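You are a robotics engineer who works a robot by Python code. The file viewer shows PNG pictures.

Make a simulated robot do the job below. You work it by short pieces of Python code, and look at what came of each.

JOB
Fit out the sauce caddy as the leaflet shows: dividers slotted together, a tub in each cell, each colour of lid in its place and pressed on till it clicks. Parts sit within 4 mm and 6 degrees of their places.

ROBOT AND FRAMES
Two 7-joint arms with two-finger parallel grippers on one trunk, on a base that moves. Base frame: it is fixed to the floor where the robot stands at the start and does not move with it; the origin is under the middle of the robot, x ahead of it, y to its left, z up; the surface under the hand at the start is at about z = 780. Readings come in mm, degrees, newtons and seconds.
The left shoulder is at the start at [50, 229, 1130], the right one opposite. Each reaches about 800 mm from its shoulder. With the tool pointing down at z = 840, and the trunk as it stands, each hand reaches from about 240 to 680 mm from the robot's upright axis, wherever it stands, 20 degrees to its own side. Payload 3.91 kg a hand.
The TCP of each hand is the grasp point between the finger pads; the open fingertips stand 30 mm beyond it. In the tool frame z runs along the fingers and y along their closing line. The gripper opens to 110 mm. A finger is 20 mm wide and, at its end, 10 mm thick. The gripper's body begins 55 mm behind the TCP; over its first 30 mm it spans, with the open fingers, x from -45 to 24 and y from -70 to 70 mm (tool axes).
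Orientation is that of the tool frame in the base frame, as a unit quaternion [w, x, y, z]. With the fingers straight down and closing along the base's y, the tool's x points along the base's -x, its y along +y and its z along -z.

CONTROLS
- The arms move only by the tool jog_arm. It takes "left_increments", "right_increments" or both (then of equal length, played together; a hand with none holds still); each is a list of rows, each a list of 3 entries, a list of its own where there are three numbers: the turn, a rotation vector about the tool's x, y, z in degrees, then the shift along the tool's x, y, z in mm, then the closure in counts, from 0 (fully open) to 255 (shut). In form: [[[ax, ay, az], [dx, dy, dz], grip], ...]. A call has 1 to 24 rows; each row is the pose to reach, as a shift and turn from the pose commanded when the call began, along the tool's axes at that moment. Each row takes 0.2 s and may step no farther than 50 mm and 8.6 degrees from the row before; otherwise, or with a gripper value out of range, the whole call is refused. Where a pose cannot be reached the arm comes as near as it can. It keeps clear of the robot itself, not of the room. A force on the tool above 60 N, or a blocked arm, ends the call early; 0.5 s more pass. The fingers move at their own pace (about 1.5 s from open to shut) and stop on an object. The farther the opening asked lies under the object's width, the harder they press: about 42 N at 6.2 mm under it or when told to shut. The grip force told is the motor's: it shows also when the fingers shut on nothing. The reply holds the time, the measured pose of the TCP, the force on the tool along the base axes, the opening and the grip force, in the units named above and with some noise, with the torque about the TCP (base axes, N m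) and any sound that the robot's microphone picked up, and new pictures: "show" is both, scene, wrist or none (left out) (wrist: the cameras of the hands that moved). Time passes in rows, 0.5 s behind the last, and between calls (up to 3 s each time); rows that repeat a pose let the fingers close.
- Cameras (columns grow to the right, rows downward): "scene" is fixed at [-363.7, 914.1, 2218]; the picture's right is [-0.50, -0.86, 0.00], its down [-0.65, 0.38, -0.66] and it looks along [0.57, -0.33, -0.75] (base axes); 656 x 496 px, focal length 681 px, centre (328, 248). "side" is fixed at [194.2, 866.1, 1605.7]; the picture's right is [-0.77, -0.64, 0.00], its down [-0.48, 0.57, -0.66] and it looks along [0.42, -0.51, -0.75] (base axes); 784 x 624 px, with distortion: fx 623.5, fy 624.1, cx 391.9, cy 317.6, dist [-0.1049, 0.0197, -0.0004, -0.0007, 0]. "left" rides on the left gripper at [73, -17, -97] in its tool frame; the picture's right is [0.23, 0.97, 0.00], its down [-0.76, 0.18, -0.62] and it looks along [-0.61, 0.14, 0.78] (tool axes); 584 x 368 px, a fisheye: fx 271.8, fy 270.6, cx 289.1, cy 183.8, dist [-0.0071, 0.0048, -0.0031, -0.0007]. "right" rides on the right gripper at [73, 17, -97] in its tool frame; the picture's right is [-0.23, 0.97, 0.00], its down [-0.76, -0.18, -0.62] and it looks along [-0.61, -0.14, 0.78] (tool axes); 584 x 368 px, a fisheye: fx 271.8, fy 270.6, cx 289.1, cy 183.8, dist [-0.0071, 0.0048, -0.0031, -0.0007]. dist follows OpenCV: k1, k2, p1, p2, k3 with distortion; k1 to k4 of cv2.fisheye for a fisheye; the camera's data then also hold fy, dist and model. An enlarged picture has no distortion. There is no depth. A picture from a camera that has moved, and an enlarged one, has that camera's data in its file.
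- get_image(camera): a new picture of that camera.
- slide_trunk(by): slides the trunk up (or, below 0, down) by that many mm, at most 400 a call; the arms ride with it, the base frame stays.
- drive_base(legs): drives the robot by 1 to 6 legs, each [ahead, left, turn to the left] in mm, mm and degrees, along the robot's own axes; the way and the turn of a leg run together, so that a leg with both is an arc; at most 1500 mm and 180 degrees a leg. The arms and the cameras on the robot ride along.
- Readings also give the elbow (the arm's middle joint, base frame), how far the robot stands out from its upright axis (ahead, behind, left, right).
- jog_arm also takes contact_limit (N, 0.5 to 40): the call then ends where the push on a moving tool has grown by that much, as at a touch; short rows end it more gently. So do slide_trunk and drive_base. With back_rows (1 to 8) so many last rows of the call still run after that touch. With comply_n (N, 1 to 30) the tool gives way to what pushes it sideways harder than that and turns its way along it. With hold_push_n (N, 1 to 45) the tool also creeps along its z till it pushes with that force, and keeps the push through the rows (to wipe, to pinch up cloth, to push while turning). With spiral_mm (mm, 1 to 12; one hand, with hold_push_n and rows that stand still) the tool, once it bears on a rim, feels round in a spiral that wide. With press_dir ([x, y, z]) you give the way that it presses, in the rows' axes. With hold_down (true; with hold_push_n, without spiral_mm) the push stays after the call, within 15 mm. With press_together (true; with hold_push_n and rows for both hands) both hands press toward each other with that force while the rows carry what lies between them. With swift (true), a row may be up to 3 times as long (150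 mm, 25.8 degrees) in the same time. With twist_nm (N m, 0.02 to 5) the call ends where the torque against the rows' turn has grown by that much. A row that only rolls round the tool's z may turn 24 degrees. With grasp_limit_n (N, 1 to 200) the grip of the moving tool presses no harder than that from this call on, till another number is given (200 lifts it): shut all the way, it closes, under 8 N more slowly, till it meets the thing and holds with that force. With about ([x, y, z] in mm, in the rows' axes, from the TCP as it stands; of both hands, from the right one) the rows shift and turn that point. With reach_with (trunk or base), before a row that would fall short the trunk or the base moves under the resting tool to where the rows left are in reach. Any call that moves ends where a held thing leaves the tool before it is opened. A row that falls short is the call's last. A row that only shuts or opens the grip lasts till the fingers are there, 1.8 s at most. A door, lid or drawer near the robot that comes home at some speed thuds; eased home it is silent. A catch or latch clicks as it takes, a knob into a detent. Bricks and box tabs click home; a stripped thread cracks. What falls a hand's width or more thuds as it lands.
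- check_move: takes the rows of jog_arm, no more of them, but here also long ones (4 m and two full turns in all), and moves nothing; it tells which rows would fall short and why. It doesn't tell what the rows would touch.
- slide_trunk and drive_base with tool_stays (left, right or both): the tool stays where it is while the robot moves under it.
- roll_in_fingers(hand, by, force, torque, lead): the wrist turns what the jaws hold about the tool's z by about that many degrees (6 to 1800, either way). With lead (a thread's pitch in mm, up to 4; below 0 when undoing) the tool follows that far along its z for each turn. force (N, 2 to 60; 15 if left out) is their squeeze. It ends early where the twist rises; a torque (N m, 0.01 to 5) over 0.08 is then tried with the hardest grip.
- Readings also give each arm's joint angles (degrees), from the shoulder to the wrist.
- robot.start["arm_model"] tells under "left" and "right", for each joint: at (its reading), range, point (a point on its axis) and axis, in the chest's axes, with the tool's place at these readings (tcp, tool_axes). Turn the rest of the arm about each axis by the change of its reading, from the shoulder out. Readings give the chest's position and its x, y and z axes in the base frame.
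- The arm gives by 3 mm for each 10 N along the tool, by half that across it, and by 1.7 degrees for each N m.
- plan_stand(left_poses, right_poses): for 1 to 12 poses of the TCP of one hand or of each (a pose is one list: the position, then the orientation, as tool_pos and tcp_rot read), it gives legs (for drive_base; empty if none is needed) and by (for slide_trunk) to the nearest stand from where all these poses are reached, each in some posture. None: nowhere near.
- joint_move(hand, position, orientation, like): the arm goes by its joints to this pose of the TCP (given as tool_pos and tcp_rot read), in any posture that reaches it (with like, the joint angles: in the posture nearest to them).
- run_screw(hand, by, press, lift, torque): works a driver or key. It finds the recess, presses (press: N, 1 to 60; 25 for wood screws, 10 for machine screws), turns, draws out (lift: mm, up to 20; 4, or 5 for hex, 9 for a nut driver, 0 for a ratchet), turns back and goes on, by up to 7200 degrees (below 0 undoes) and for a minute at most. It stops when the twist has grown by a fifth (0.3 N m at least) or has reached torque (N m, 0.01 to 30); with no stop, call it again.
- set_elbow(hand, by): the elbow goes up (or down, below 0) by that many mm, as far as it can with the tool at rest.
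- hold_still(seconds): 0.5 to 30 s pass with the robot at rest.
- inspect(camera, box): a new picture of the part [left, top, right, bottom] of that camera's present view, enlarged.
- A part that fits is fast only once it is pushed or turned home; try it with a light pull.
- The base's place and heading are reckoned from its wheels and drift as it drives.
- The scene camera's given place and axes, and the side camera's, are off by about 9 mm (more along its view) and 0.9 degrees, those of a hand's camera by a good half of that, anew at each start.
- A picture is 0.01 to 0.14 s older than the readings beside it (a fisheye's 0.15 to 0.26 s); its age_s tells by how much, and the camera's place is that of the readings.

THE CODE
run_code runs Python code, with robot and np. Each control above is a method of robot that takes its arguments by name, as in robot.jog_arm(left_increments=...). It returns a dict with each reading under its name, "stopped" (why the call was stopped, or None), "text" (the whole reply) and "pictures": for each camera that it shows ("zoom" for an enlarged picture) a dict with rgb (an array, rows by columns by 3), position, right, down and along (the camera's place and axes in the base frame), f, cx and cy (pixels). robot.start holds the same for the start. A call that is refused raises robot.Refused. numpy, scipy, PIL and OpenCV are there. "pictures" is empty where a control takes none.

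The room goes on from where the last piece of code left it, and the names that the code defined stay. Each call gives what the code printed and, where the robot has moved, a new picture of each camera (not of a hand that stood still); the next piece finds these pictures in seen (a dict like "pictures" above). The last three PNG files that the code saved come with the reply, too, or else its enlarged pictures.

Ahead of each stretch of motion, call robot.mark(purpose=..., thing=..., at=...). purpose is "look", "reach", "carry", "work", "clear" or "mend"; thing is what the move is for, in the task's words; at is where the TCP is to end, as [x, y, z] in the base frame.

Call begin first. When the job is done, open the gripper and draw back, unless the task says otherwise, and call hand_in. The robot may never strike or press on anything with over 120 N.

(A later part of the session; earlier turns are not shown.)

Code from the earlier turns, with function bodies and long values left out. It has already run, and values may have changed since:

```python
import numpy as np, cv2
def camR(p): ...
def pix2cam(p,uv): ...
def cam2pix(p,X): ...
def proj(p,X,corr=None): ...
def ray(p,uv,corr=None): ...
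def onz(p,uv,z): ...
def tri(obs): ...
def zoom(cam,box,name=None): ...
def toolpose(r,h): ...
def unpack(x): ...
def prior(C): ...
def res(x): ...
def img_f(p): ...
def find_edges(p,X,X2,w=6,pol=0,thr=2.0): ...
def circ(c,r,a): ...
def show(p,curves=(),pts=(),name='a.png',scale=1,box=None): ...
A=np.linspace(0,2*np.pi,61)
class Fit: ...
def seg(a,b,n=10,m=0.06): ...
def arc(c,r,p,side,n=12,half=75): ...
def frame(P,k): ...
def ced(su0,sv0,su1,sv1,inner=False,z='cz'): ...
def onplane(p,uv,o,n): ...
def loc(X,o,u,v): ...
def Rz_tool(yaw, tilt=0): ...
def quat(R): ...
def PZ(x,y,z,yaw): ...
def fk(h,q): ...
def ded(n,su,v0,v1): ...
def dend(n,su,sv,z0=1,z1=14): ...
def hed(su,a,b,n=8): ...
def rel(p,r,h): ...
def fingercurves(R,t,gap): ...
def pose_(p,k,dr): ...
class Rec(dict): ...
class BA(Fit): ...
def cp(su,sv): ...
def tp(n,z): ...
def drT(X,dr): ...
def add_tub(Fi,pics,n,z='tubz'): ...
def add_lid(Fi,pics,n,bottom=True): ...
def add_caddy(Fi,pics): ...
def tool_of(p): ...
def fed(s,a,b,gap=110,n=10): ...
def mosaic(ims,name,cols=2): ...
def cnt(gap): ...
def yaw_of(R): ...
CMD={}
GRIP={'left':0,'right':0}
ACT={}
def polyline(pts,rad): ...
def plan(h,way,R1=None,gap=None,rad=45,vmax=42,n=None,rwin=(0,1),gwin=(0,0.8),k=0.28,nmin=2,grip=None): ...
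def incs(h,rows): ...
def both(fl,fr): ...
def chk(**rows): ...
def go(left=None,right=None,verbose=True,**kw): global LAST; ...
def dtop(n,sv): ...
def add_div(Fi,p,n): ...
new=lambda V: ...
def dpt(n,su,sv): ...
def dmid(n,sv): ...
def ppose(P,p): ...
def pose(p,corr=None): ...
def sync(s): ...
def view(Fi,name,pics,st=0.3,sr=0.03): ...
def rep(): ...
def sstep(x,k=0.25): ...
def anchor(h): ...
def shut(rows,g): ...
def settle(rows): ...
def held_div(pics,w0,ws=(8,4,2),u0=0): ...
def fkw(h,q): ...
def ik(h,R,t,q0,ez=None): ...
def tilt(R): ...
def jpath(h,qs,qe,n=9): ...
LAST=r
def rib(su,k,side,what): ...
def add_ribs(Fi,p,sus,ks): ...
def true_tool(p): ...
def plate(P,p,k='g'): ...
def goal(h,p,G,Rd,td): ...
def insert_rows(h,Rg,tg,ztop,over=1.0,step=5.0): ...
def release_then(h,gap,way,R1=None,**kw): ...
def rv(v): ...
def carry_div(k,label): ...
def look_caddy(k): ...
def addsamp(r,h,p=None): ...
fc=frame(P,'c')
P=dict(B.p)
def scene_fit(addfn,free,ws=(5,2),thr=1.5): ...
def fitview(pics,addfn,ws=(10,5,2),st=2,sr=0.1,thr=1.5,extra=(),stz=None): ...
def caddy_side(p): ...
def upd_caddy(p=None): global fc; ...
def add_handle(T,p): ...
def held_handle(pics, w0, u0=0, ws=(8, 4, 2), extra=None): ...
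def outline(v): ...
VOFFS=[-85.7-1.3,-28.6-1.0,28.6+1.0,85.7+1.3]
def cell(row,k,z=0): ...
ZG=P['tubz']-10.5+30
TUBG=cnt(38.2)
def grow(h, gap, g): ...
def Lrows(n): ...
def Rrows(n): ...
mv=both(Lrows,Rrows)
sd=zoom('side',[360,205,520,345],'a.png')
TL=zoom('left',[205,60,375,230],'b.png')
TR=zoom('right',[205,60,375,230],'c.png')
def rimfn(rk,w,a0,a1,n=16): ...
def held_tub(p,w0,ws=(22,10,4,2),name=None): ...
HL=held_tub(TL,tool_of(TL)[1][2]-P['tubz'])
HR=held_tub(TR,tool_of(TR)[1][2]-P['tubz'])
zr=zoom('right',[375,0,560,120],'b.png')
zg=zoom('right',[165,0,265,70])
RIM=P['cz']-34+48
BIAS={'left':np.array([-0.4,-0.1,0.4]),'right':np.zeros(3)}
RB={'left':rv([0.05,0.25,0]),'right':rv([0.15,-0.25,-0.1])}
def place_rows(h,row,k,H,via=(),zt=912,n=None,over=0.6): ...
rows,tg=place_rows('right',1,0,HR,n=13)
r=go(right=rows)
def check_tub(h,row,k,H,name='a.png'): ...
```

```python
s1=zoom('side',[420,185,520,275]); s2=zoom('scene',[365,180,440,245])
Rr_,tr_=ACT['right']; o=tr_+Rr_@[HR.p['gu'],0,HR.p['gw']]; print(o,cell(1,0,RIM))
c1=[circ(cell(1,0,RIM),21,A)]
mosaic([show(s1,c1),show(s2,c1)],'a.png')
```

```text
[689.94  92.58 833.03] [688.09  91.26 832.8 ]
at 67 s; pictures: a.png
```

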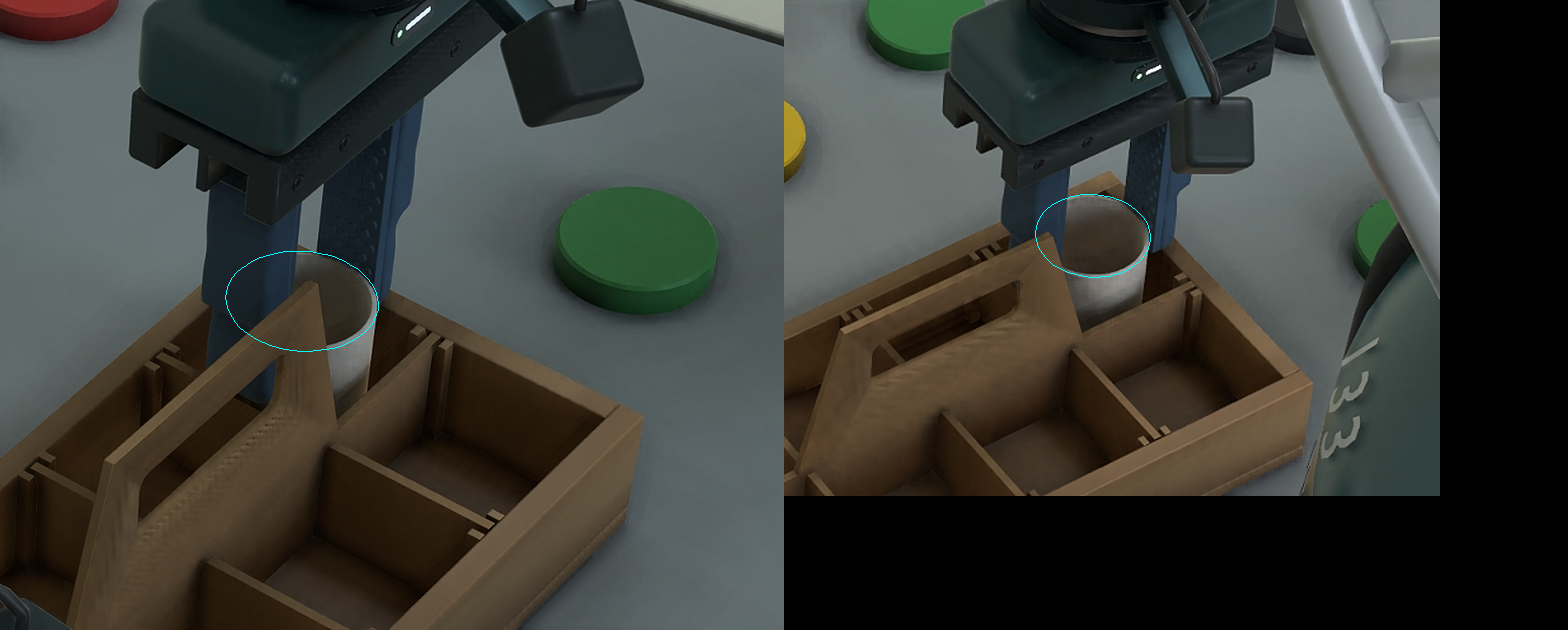

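```python
def land(rows,tg,dzs=(1.6,0.3,0)):
    R,t,g=rows[-1]; return rows[:-1]+[(R,tg+np.array([0,0,d]),g) for d in dzs]
def place_rows(h,row,k,H,via=(),zt=912,n=None,over=0.6):
    R=Rz_tool(P['ca']); t=CMD[h][1]; G=H.p
    tg=cell(row,k,RIM)-R@np.array([G['gu'],G['gv'],G['gw']])-BIAS[h]-[0,0,over]
    way=[[t[0],t[1],zt]]+[[v[0],v[1],zt] for v in via]+[[tg[0],tg[1],zt],tg+[0,0,3.5]]
    return land(plan(h,way,RB[h]@R,rad=[20]+[50]*len(via)+[20],n=n,vmax=42,k=0.28),tg),tg
rowsL,tg=place_rows('left',1,1,HL,via=[fc(38,105,0)],n=14)
t=CMD['right'][1]; R0=CMD['right'][0]
rowsR=release_then('right',47,[[t[0],t[1],893],[840,-28,893]],Rz_tool(P['ca']),rad=20,n=len(rowsL)-6,k=0.3); rowsR=[rowsR[0]]+rowsR
rowsR=[(R_,t_,g_ if i<5 else max(cnt(60),g_-12*(i-4))) for i,(R_,t_,g_) in enumerate(rowsR)]; rowsR+= [rowsR[-1]]*(len(rowsL)-len(rowsR))
for a,b in zip(rowsL,rowsR): print(np.round(a[1]).astype(int).tolist(),np.round(b[1]).astype(int).tolist(),b[2],int(np.linalg.norm(a[1]-b[1])))
r=chk(left=rowsL,right=rowsR); assert 'every row' in r['text']
robot.mark(purpose='carry',thing='tub for the far second cell from the right',at=[float(v) for v in tg])
r=go(left=rowsL,right=rowsR)
check_tub('left',1,1,HL)
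```

```text
[661, 376, 848] [688, 91, 850] 146 285
[661, 376, 859] [688, 91, 850] 146 285
[661, 376, 883] [688, 91, 853] 146 287
[664, 365, 911] [688, 91, 869] 146 278
[676, 334, 912] [699, 83, 892] 146 252
[686, 302, 912] [724, 63, 893] 134 242
[691, 268, 912] [750, 43, 893] 122 234
[692, 235, 912] [776, 22, 893] 116 229
[691, 201, 912] [801, 2, 893] 116 228
[689, 167, 912] [825, -16, 893] 116 229
[688, 149, 891] [838, -26, 893] 116 230
[688, 149, 867] [840, -28, 893] 116 234
[688, 149, 856] [840, -28, 893] 116 235
[688, 149, 852] [840, -28, 893] 116 236
[688, 149, 851] [840, -28, 893] 116 236
[688, 149, 851] [840, -28, 893] 116 236
every row is in reach
left t 69.9 n 16 pos [688.48 148.2  852.19] err [ 0.07 -0.56  1.49] roterr [-0.24 -0.13 -0.  ] F [-1.0, 0.1, 7.2] M [0.03, -0.05, -0.02] gap 40.4 12.6 q [76, -13, -89, 64, 76, -88, 63]
right t 69.9 n 16 pos [839.36 -26.34 891.67] err [-0.64  1.66 -1.33] roterr [ 0.2  -0.02 -0.25] F [0.0, -0.1, 0.6] M [0.0, -0.03, 0.0] gap 60.1 0.1 q [83, 54, -88, 80, -93, 85, -140]
STOP: None | ["left joints allow a turn about the tool's z of: [230.0, -110.0]", "right joints allow a turn about the tool's z of: [310.0, -30.0]"]
n 98 median px 0.20 in1px 0.92
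view [-0.58 -0.26 -0.18  0.11  0.   -0.11] sd [0.14 0.2  0.1 ]
n 23 median px 0.43 in1px 0.78
{'gu': (3.76, 0.22), 'gv': (-0.74, 0.15), 'gw': (17.09, 0.35), 'gr': (0.5, 0.41), 'gp': (-0.71, 0.4)}
tub in caddy: du -2.9 dv -2.4 (from aim -1.4) rim z 835.0 true-cmd [-0.49 -0.78  1.34]
at 70 s; pictures: scene, right, left, side, a.png
```

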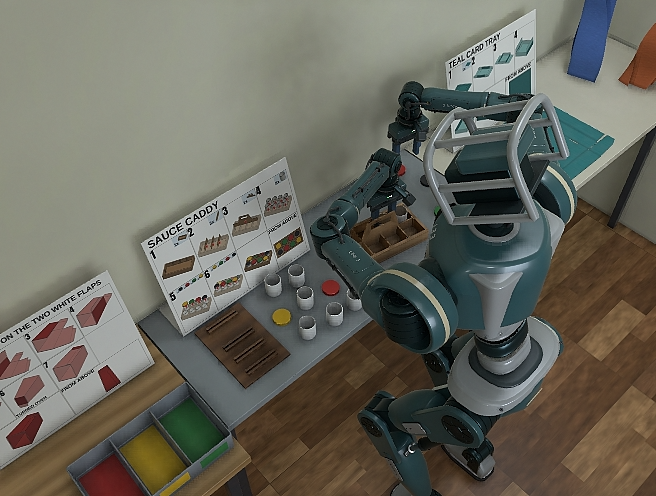

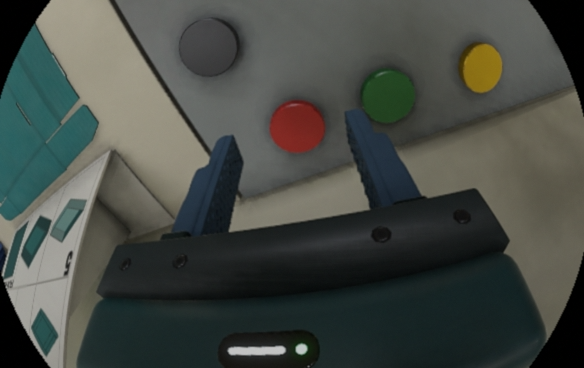

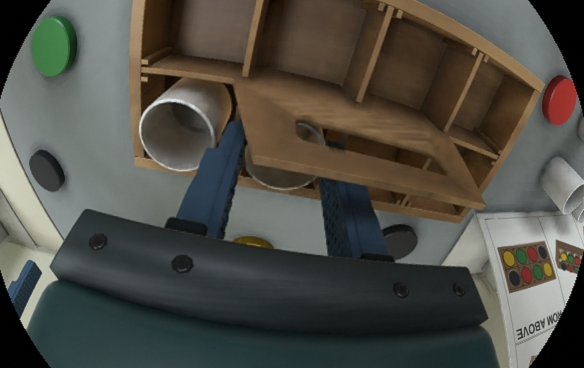

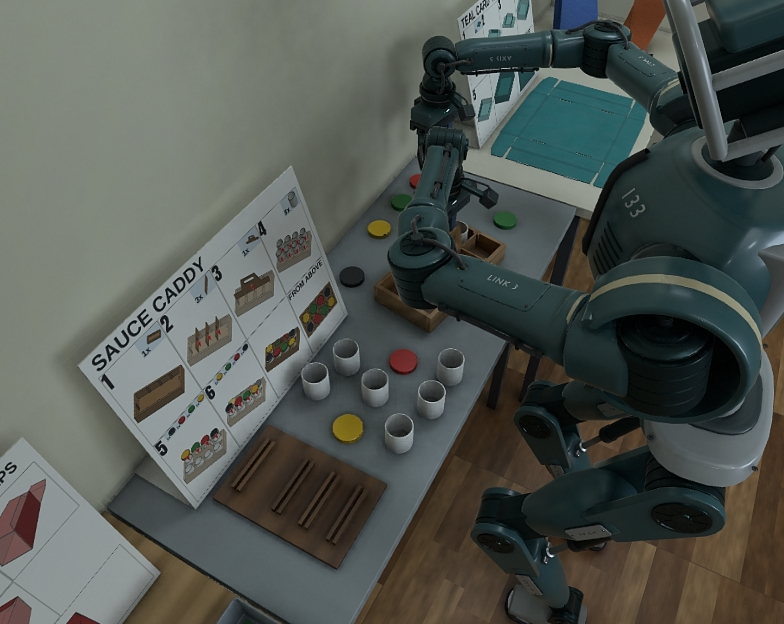

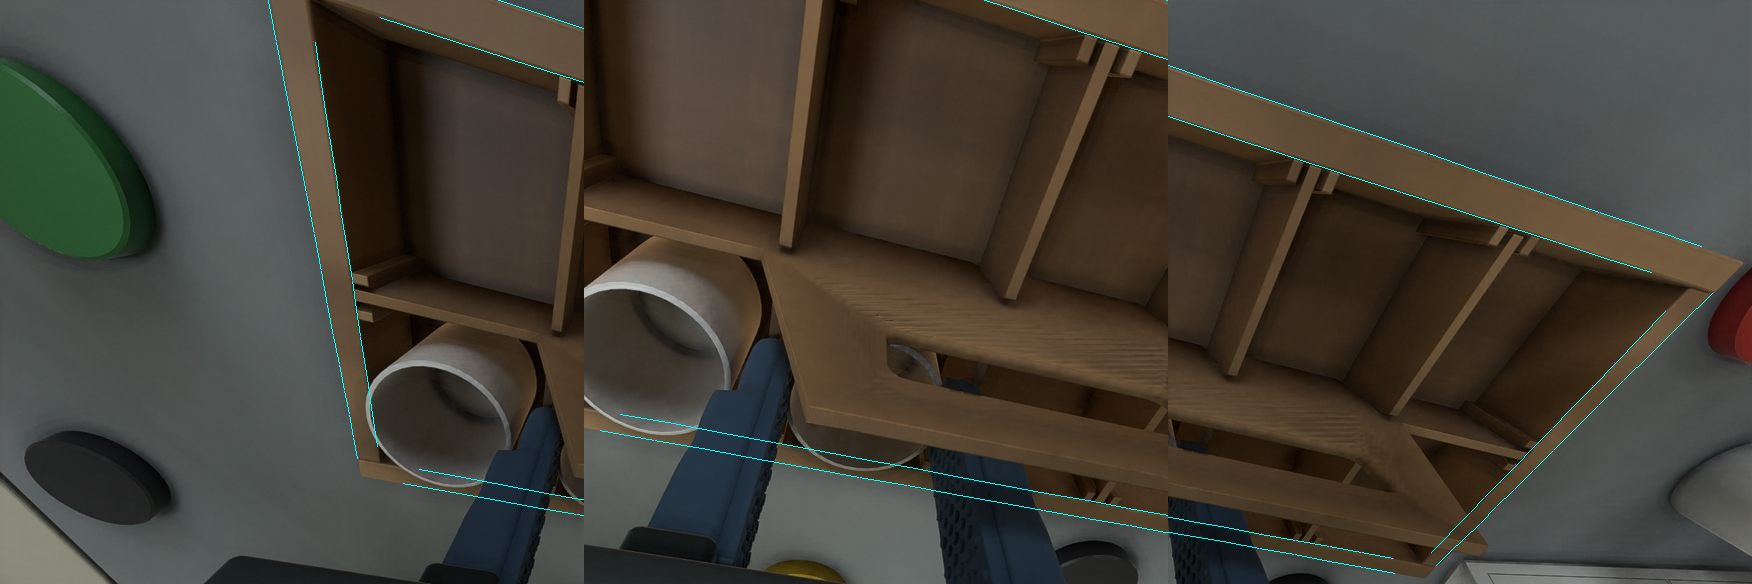

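```python
def fetch_tub(n,label,via=(),zt=882):
    t=CMD['left'][1]; tg=np.array([P[n+'x']-0.3,P[n+'y']+0.4,ZG+0.3]); R=rv([0,0.15,0])@Rz_tool(P['ca'])
    g0=GRIP['left']; GRIP['left']=cnt(46.5)
    rows=plan('left',[[t[0],t[1],zt]]+[[v[0],v[1],zt] for v in via]+[[tg[0],tg[1],zt],tg],R,gap=55,gwin=(0.3,0.6),rad=[14]+[50]*len(via)+[16],vmax=44,k=0.3); GRIP['left']=g0
    rows=shut([(CMD['left'][0],t,cnt(46.5))]+rows,TUBG)
    print(len(rows),[np.round(r_[1]).astype(int).tolist() for r_ in rows]); r=chk(left=rows); assert 'every row' in r['text']
    robot.mark(purpose='reach',thing=label,at=[float(v) for v in tg])
    r=go(left=rows); a=zoom('left',[205,60,375,230]); H=held_tub(a,tool_of(a)[1][2]-1-P['tubz']); H.draw(a,'b.png',1); return H
def survey(cells,name='a.png'):
    p=zoom('side',[365,195,515,335]); q=zoom('scene',[325,185,440,285]); upd_caddy(p); out={}
    for (row,k) in cells:
        n=f'q{row}{k}'; c=cell(row,k); P.setdefault(n+'x',c[0]); P.setdefault(n+'y',c[1])
    P['rim']=P.get('rim',RIM); fr={f'q{row}{k}{a}':3 for row,k in cells for a in 'xy'}; fr['rim']=0.3
    T=scene_fit(lambda T:[add_tub(T,[p,q],f'q{row}{k}','rim') for row,k in cells],fr,ws=(6,3,1.5),thr=3)
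    ca=np.radians(P['ca'])
    for row,k in cells:
        n=f'q{row}{k}'; d=np.array([T.p[n+'x']-P['cx'],T.p[n+'y']-P['cy']]); u,v=d[0]*np.cos(ca)+d[1]*np.sin(ca),-d[0]*np.sin(ca)+d[1]*np.cos(ca); out[(row,k)]=(u,v)
        print((row,k),'du %.1f dv %.1f'%(u-row*28.5,v-[-85.7,-28.6,28.6,85.7][k]),'sd %.2f'%max(T.sd[n+'x'],T.sd[n+'y']))
    print('rim',round(T.p['rim'],2)); mosaic([T.draw(p,name,1),T.draw(q,name,1)],name); return out,T
HL=fetch_tub('t2','next tub')
out,T=survey([(1,0),(1,1)])
```

```text
14 [[688, 149, 851], [688, 149, 853], [688, 149, 869], [686, 173, 882], [681, 214, 882], [676, 255, 882], [671, 297, 882], [666, 338, 882], [661, 379, 882], [657, 420, 882], [654, 442, 865], [654, 442, 849], [654, 442, 847], [654, 442, 847]]
every row is in reach
left t 74.0 n 14 pos [654.13 441.24 847.49] err [ 0.09 -0.31  0.67] roterr [ 0.14  0.13 -0.11] F [0.5, 0.1, 0.0] M [0.03, 0.02, 0.02] gap 40.7 10.3 q [74, 36, -85, 96, 76, -87, 46]
STOP: None | ["left joints allow a turn about the tool's z of: [220.0, -130.0]"]
n 50 median px 0.11 in1px 0.96
{'gu': (-0.43, 0.07), 'gv': (0.03, 0.04), 'gw': (19.51, 0.12), 'gr': (0.06, 0.09), 'gp': (0.06, 0.13)}
n 109 median px 0.21 in1px 0.94
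caddy [657.99 177.77   1.07] moved [-0.99 -0.63 -0.05]
n 97 median px 0.15 in1px 0.96
(1, 0) du 0.1 dv -0.5 sd 0.20
(1, 1) du -0.1 dv -1.7 sd 0.19
rim 833.02
at 74 s; pictures: scene, left, side, b.png, a.png
```

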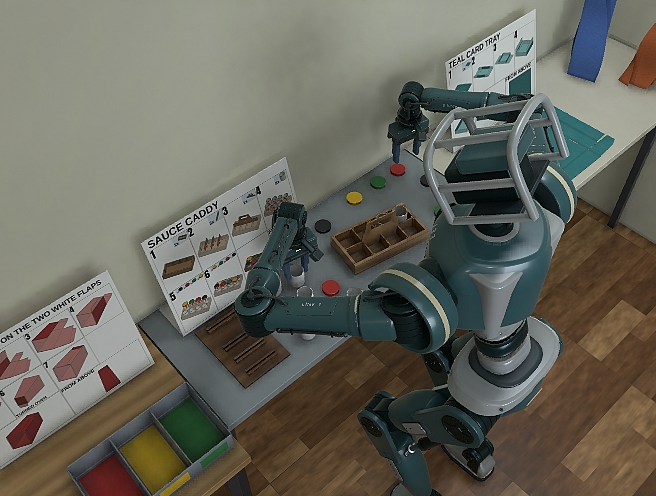

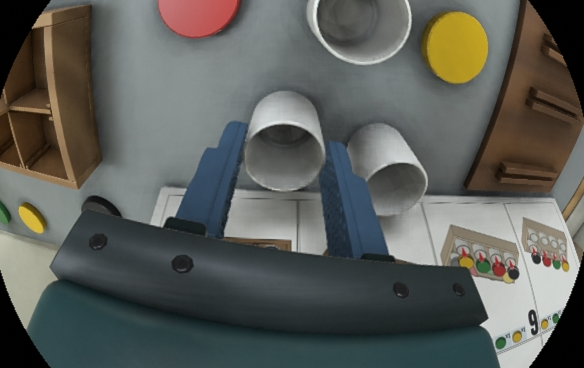

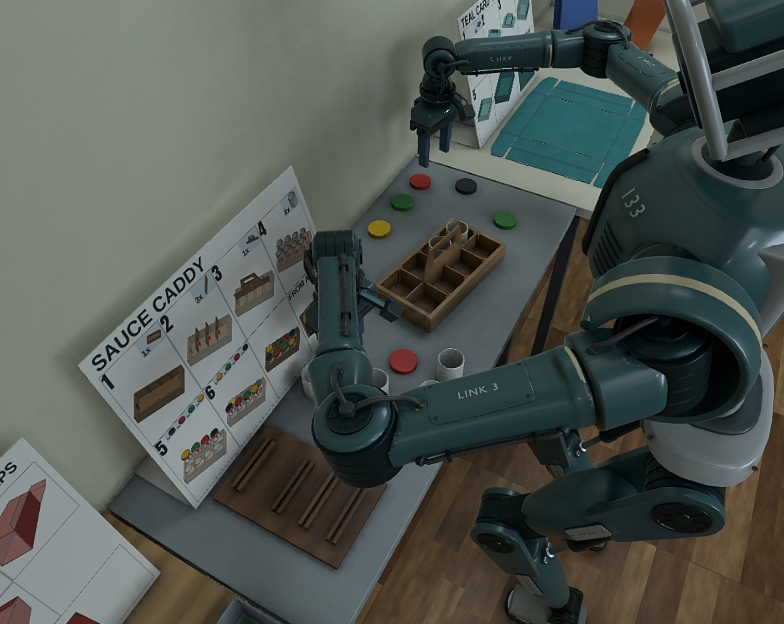

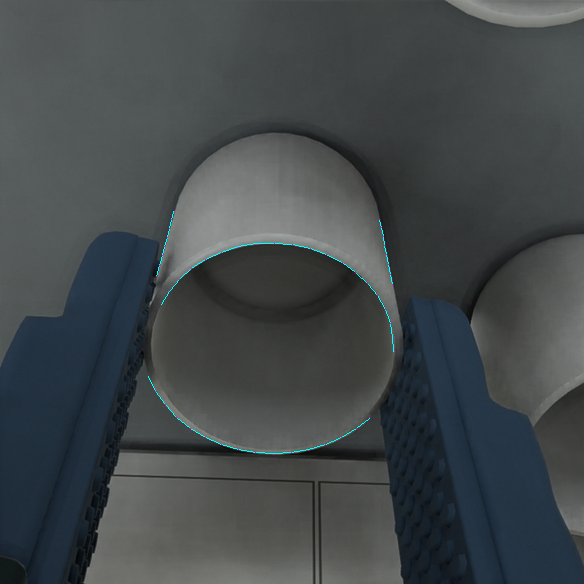

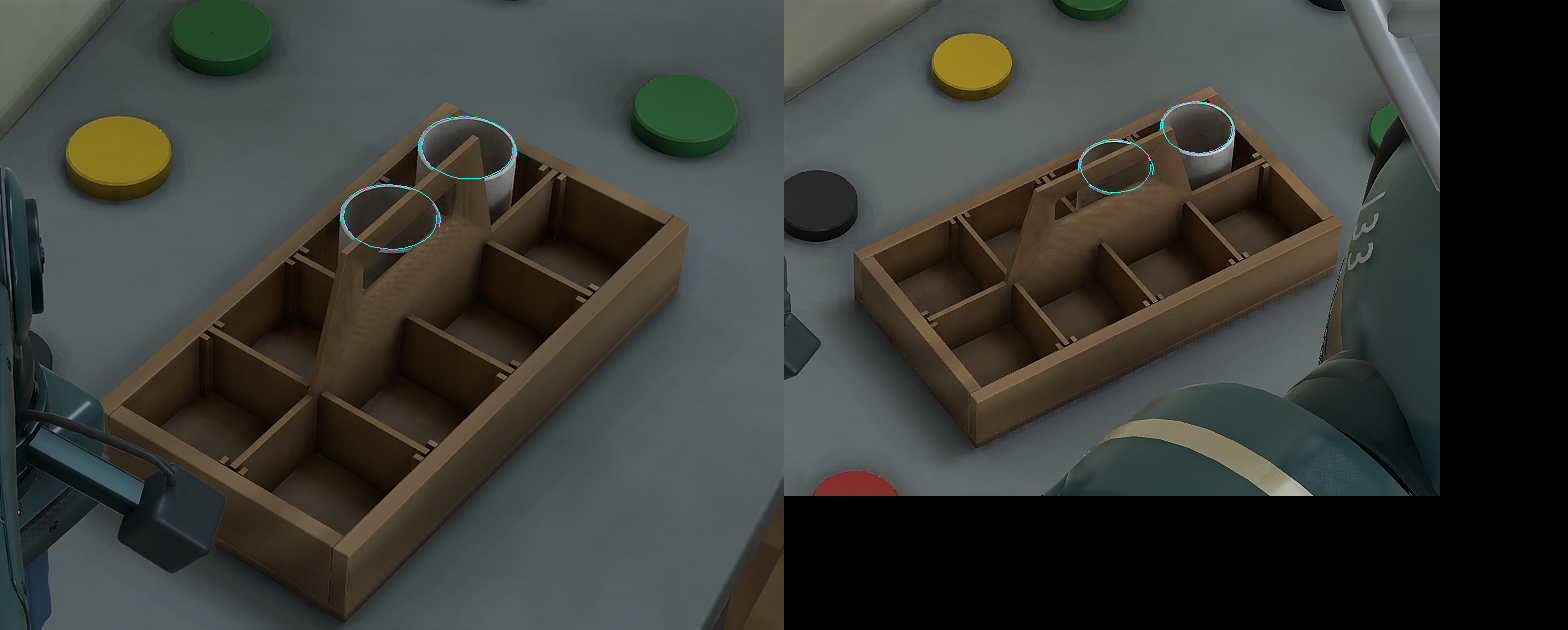

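```python
BIAS['left']=np.array([-0.4,-0.5,0.4]); VOFFS[2]=28.6+0.6
def put_tub(row,k,H,label,via=(),n=None):
    rows,tg=place_rows('left',row,k,H,via=via,over=0.0,n=n)
    print(len(rows),[np.round(r_[1]).astype(int).tolist() for r_ in rows]); r=chk(left=rows); assert 'every row' in r['text']
    robot.mark(purpose='carry',thing=label,at=[float(v) for v in tg])
    r=go(left=rows)
    a=zoom('left',[170,0,410,240]); b=zoom('left',[60,0,260,220]); c=zoom('left',[320,0,520,220])
    T=fitview([a,b,c],lambda T:(add_caddy(T,[a,b,c])),ws=(10,5,2))
    o=plate(H.p,a)(0,0,0); ca=np.radians(P['ca']); d=o-fc(0,0,0)
    u,v=d[0]*np.cos(ca)+d[1]*np.sin(ca),-d[0]*np.sin(ca)+d[1]*np.cos(ca); du,dv=u-row*28.5,v-[-85.7,-28.6,28.6,85.7][k]
    print('tub in caddy: du %.1f dv %.1f (from aim %.1f) rim z %.1f'%(du,dv,v-VOFFS[k],o[2]),'true-cmd',true_tool(a)[1]-CMD['left'][1])
    show(a,[circ(o,21,A)],name='c.png')
    return abs(du)<2.2 and abs(dv)<2.5 and abs(o[2]-RIM)<2 and r['stopped'] is None and r['left_finger_force']>5 and r['left_wrist_force'][2]<10
ok=put_tub(1,2,HL,'tub for the far third cell from the right',via=[fc(38,115,0)],n=14)
if ok:
    HL=fetch_tub('t3','next tub'); out,T=survey([(1,0),(1,1),(1,2)])
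```

```text
16 [[654, 442, 849], [654, 442, 860], [654, 442, 884], [657, 430, 911], [666, 397, 912], [675, 364, 912], [684, 331, 912], [689, 297, 912], [691, 263, 912], [688, 229, 912], [686, 208, 892], [686, 208, 868], [686, 208, 857], [686, 208, 854], [686, 208, 852], [686, 208, 852]]
every row is in reach
left t 77.4 n 16 pos [685.92 207.58 853.34] err [ 0.01 -0.37  1.43] roterr [ 0.01 -0.03 -0.06] F [-0.7, 0.1, 1.9] M [-0.04, 0.02, 0.0] gap 40.4 12.0 q [76, -2, -88, 75, 76, -88, 62]
STOP: None | ["left joints allow a turn about the tool's z of: [230.0, -110.0]"]
n 88 median px 0.24 in1px 0.98
view [-0.36  0.5  -0.78  0.05 -0.03 -0.07] sd [0.16 0.26 0.07]
tub in caddy: du 0.1 dv 1.3 (from aim 0.7) rim z 833.1 true-cmd [-0.29  0.12  0.69]
14 [[686, 208, 852], [686, 208, 855], [686, 208, 870], [684, 234, 882], [680, 276, 882], [676, 318, 882], [672, 360, 882], [668, 402, 882], [664, 445, 882], [661, 486, 882], [659, 508, 865], [659, 508, 849], [659, 508, 847], [659, 508, 847]]
every row is in reach
left t 81.1 n 14 pos [658.52 509.81 848.65] err [-0.17  1.43  1.83] roterr [ 0.1   0.08 -0.1 ] F [-0.1, -0.3, -0.2] M [0.03, -0.01, 0.02] gap 40.1 9.2 q [74, 43, -85, 92, 78, -85, 36]
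STOP: None | ["left joints allow a turn about the tool's z of: [200.0, -140.0]"]
n 52 median px 0.07 in1px 0.94
{'gu': (-0.03, 0.07), 'gv': (0.03, 0.04), 'gw': (20.05, 0.12), 'gr': (0.18, 0.09), 'gp': (0.01, 0.13)}
n 108 median px 0.21 in1px 0.94
caddy [658.   177.76   1.06] moved [-0.98 -0.64 -0.06]
n 134 median px 0.14 in1px 0.96
(1, 0) du 0.1 dv -0.5 sd 0.19
(1, 1) du -0.1 dv -1.7 sd 0.18
(1, 2) du 0.2 dv 1.3 sd 0.17
rim 833.02
at 81 s; pictures: scene, left, side, c.png, b.png, a.png
```

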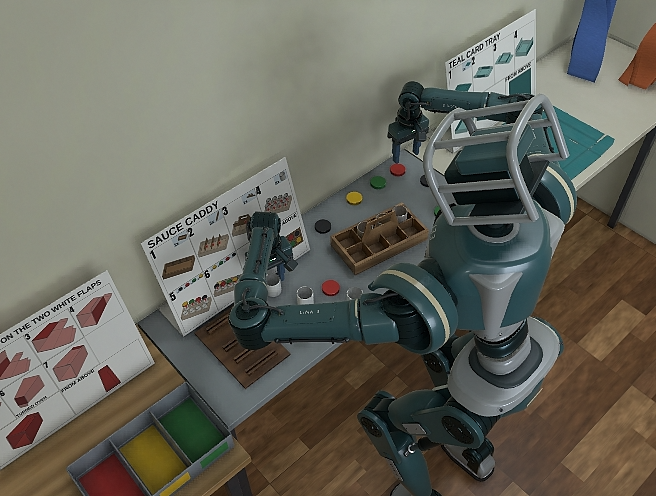

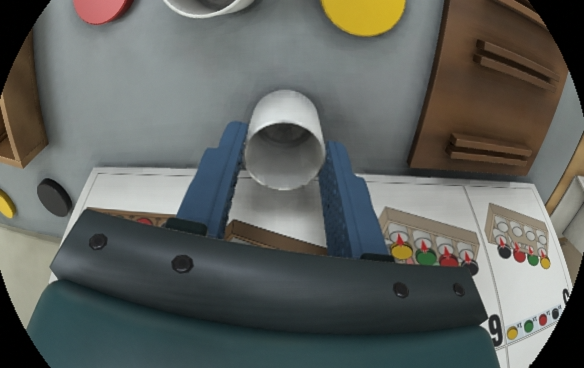

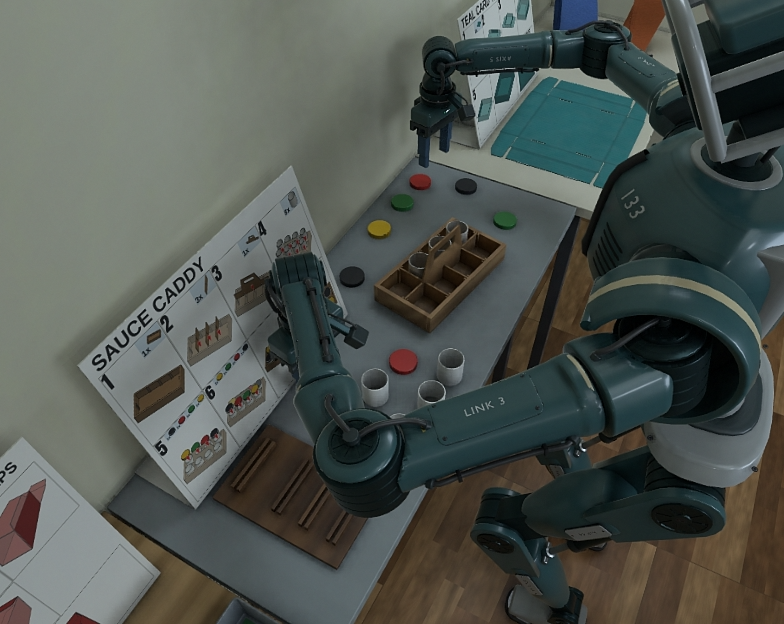

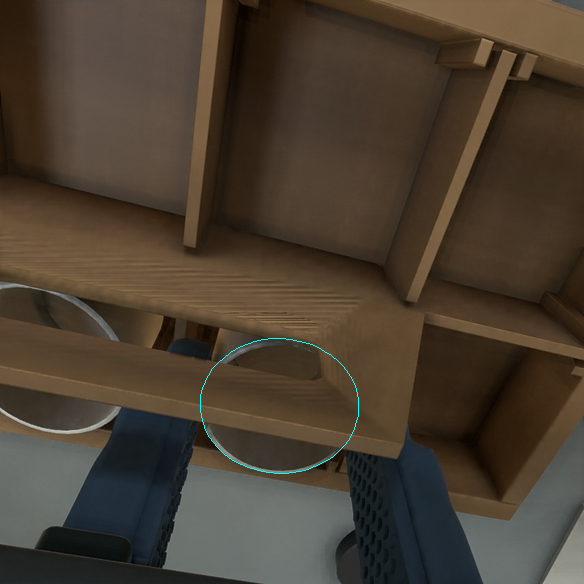

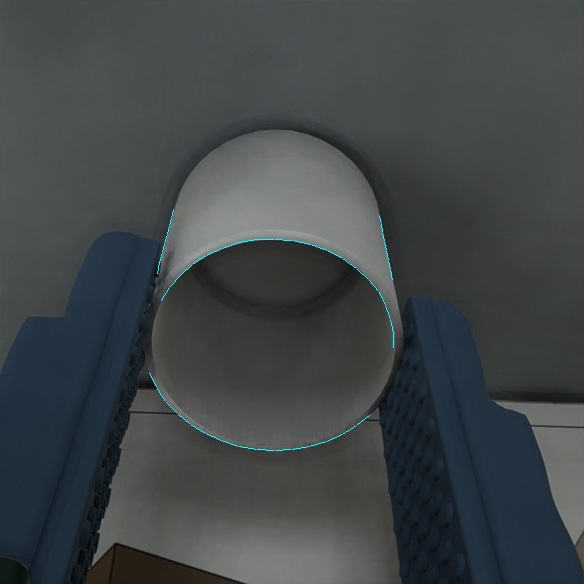

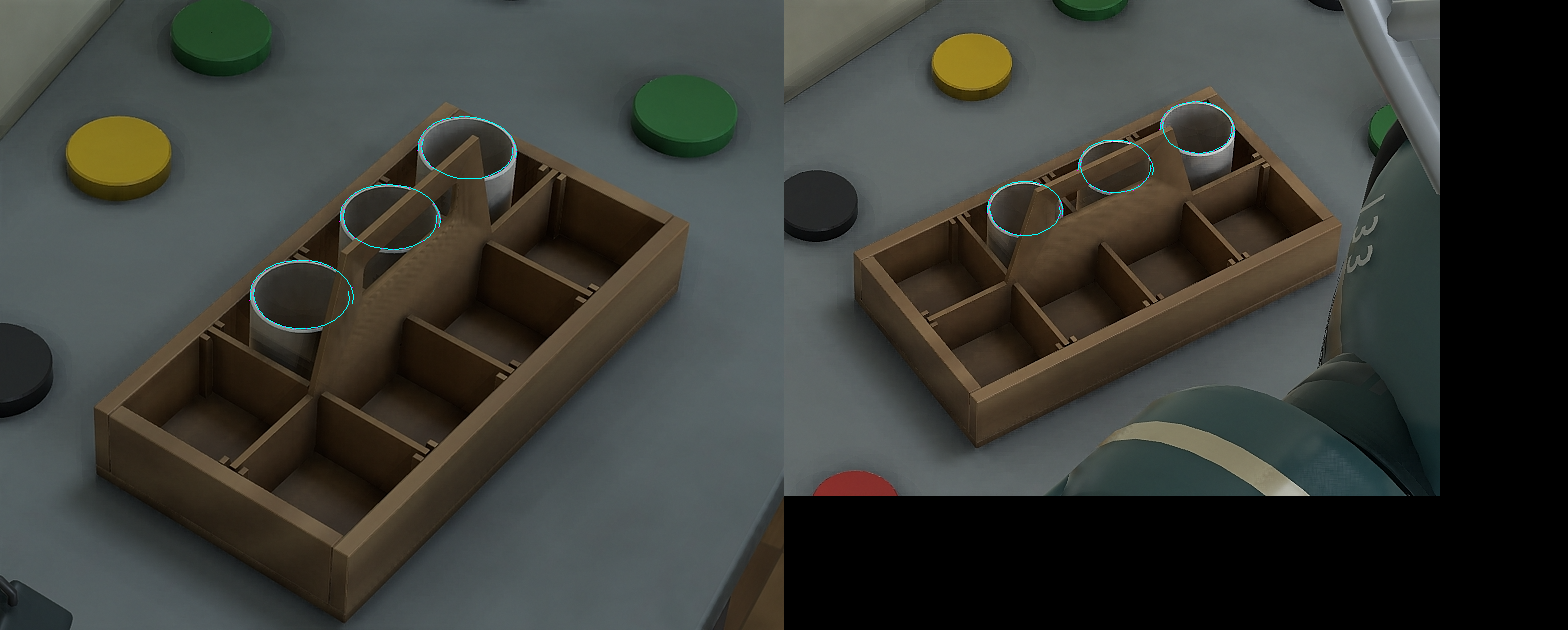

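```python
BIAS['left']=np.array([-0.35,-0.15,0.3]); VOFFS[2]=28.6+1.0
ok=put_tub(1,3,HL,'tub for the far left cell',n=13)
if ok:
    HL=fetch_tub('t5','next tub',via=[[668,300]]); out,T=survey([(1,0),(1,1),(1,2),(1,3)])
```

```text
15 [[659, 508, 849], [659, 508, 863], [659, 508, 892], [661, 485, 912], [665, 447, 912], [669, 410, 912], [673, 373, 912], [678, 336, 912], [682, 298, 912], [685, 267, 901], [685, 265, 872], [685, 265, 858], [685, 265, 854], [685, 265, 853], [685, 265, 853]]
every row is in reach
left t 84.3 n 15 pos [684.45 266.25 853.89] err [-0.75  0.85  1.34] roterr [-0.    0.01 -0.06] F [0.1, 0.0, 2.1] M [0.01, 0.02, 0.0] gap 40.2 12.0 q [76, 8, -88, 82, 76, -88, 60]
STOP: None | ["left joints allow a turn about the tool's z of: [230.0, -130.0]"]
n 85 median px 0.19 in1px 0.82
view [ 0.08 -0.87 -1.15  0.09 -0.   -0.04] sd [0.22 0.21 0.18]
tub in caddy: du -0.4 dv 1.6 (from aim 0.3) rim z 832.7 true-cmd [-0.66  0.07  0.21]
11 [[685, 265, 853], [685, 265, 857], [683, 269, 879], [660, 298, 882], [623, 314, 882], [585, 326, 882], [547, 337, 882], [513, 348, 874], [511, 348, 851], [511, 348, 847], [511, 348, 847]]
every row is in reach
left t 87.5 n 11 pos [510.19 348.4  847.54] err [-1.27 -0.03  0.73] roterr [-0.03  0.05 -0.17] F [0.2, 0.3, -0.8] M [0.03, 0.0, 0.01] gap 40.6 10.9 q [72, 36, -92, 128, 71, -89, 78]
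STOP: None | ["left joints allow a turn about the tool's z of: [250.0, -100.0]"]
n 52 median px 0.11 in1px 0.96
{'gu': (-1.26, 0.07), 'gv': (0.03, 0.04), 'gw': (19.6, 0.12), 'gr': (0.15, 0.09), 'gp': (0.1, 0.13)}
n 81 median px 0.24 in1px 0.86
caddy [658.06 177.78   1.02] moved [-0.92 -0.62 -0.11]
n 160 median px 0.20 in1px 0.88
(1, 0) du 0.1 dv -0.5 sd 0.19
(1, 1) du -0.3 dv -1.5 sd 0.19
(1, 2) du -0.1 dv 1.4 sd 0.18
(1, 3) du -0.8 dv 1.6 sd 0.17
rim 833.02
at 88 s; pictures: scene, left, side, c.png, b.png, a.png
```

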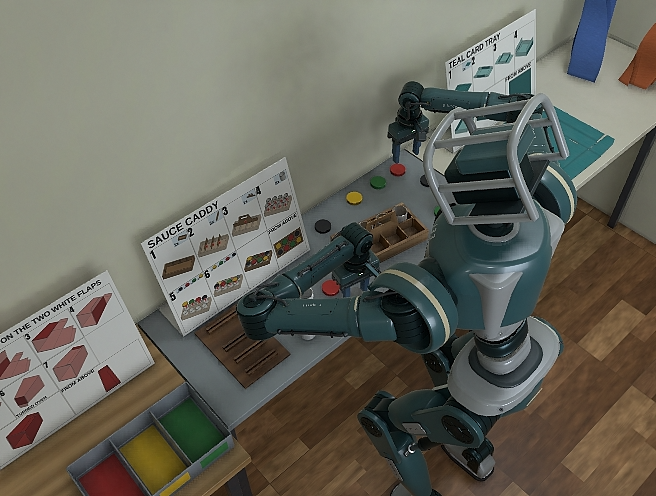

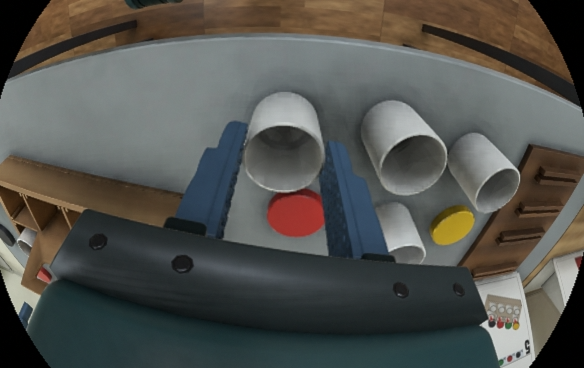

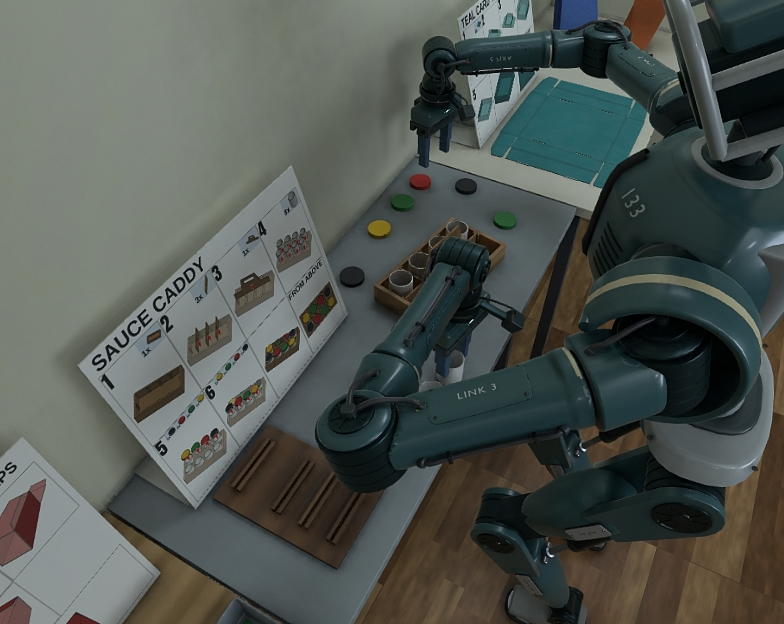

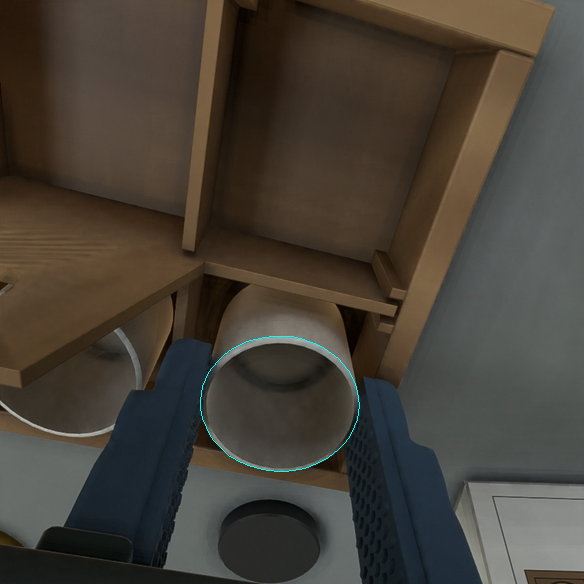

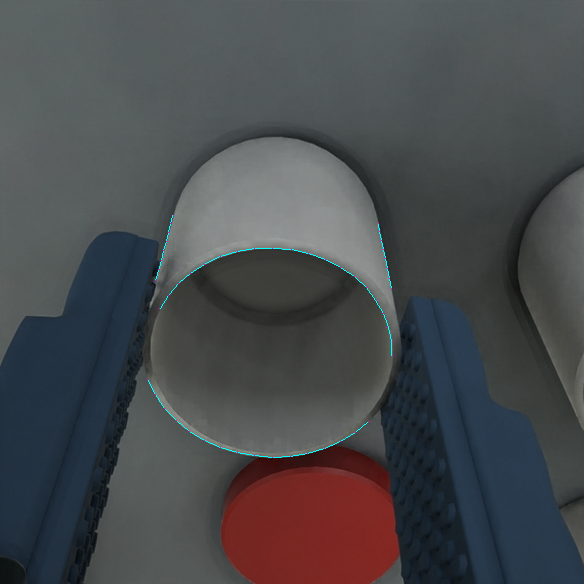

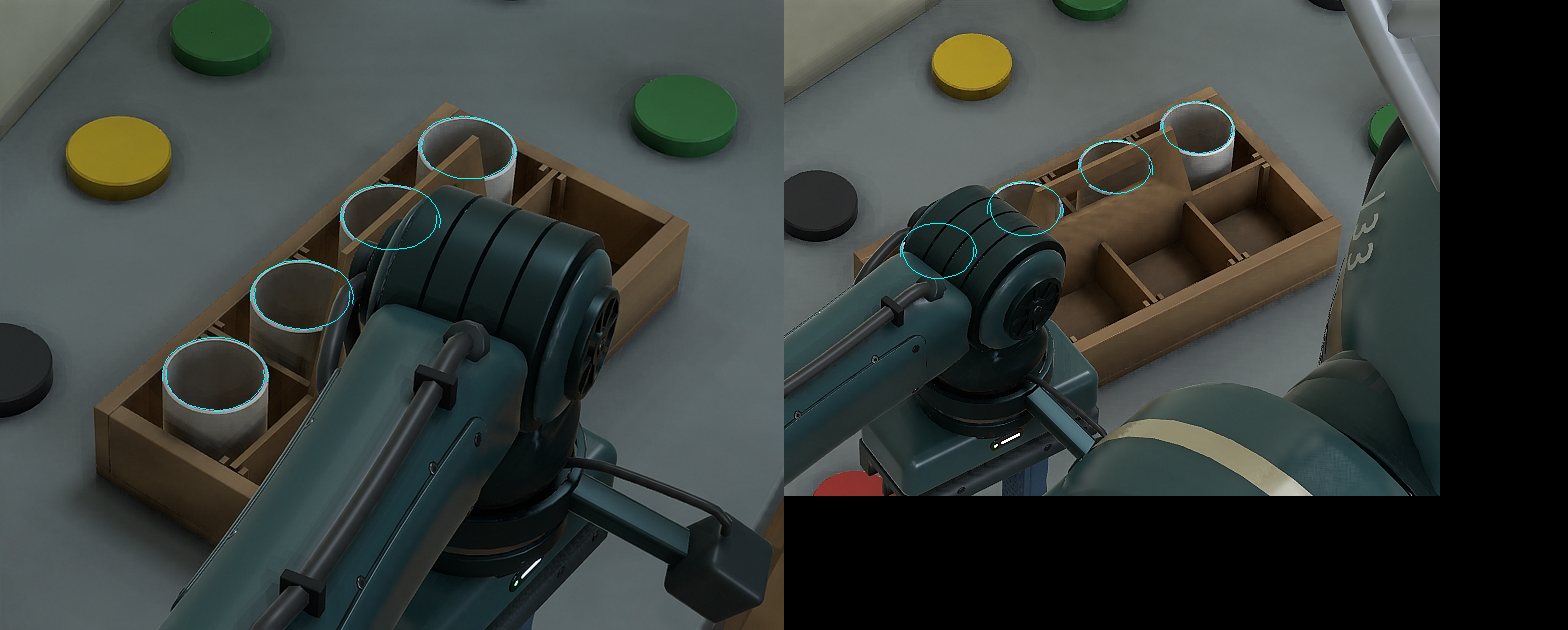

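```python
P['cx'],P['cy'],P['ca']=658.0,177.76,1.06; fc=frame(P,'c')
ok=put_tub(-1,0,HL,'tub for the near right cell',n=14)
if ok:
    HL=fetch_tub('t6','next tub')
    ok=abs(HL.p['gv'])<0.3 and LAST['left_finger_force']>5 and put_tub(-1,1,HL,'tub for the near second cell from the right',n=14)
print(ok)
```

```text
16 [[511, 348, 849], [511, 348, 861], [511, 348, 889], [520, 329, 912], [537, 294, 912], [553, 259, 912], [569, 223, 912], [585, 188, 912], [601, 153, 912], [618, 118, 912], [630, 91, 897], [630, 90, 870], [630, 90, 858], [630, 90, 854], [630, 90, 852], [630, 90, 852]]
every row is in reach
left t 90.8 n 16 pos [629.83  91.07 855.71] err [-0.37  0.72  3.6 ] roterr [-0.01 -0.01 -0.19] F [0.4, 0.0, 2.0] M [0.0, -0.02, 0.0] gap 40.6 12.0 q [75, -18, -92, 70, 76, -88, 75]
STOP: None | ["left joints allow a turn about the tool's z of: [240.0, -100.0]"]
n 72 median px 0.54 in1px 0.71
view [-1.17  0.05 -2.15 -0.05 -0.   -0.13] sd [0.21 0.26 0.32]
tub in caddy: du -1.2 dv -0.6 (from aim 0.7) rim z 833.9 true-cmd [-1.5   0.53  1.44]
16 [[630, 90, 852], [630, 90, 854], [630, 90, 866], [624, 105, 882], [610, 141, 882], [594, 179, 882], [578, 218, 882], [563, 256, 882], [547, 295, 882], [531, 333, 882], [516, 372, 882], [501, 407, 882], [497, 418, 861], [497, 418, 849], [497, 418, 847], [497, 418, 847]]
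every row is in reach
left t 95.5 n 16 pos [497.06 418.49 846.21] err [ 0.29  0.44 -0.6 ] roterr [-0.22 -0.22 -0.23] F [0.1, -0.6, 0.5] M [0.0, 0.02, 0.02] gap 40.4 11.9 q [72, 51, -93, 132, 70, -85, 68]
STOP: None | ["left joints allow a turn about the tool's z of: [240.0, -110.0]"]
n 50 median px 0.07 in1px 0.98
{'gu': (-0.37, 0.07), 'gv': (0.04, 0.04), 'gw': (18.49, 0.11), 'gr': (0.05, 0.09), 'gp': (0.46, 0.13)}
16 [[497, 418, 849], [497, 418, 862], [497, 418, 891], [508, 396, 912], [526, 359, 912], [544, 323, 912], [562, 286, 912], [580, 250, 912], [598, 214, 912], [616, 177, 912], [630, 148, 898], [630, 148, 870], [630, 148, 857], [630, 148, 853], [630, 148, 851], [630, 148, 851]]
every row is in reach
left t 98.8 n 16 pos [627.72 147.33 852.77] err [-2.31 -0.41  1.78] roterr [-0.01 -0.06 -0.22] F [-0.6, 1.0, 2.8] M [0.03, -0.01, -0.02] gap 40.4 11.4 q [77, -8, -93, 81, 77, -87, 75]
STOP: None | ["left joints allow a turn about the tool's z of: [240.0, -100.0]"]
n 82 median px 0.28 in1px 0.89
view [ 0.61  0.59 -0.91 -0.04  0.03  0.01] sd [0.17 0.38 0.19]
tub in caddy: du -1.5 dv -0.7 (from aim 0.3) rim z 833.3 true-cmd [-1.75  0.12  0.82]
True
at 99 s; pictures: scene, left, side, b.png, c.png
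```

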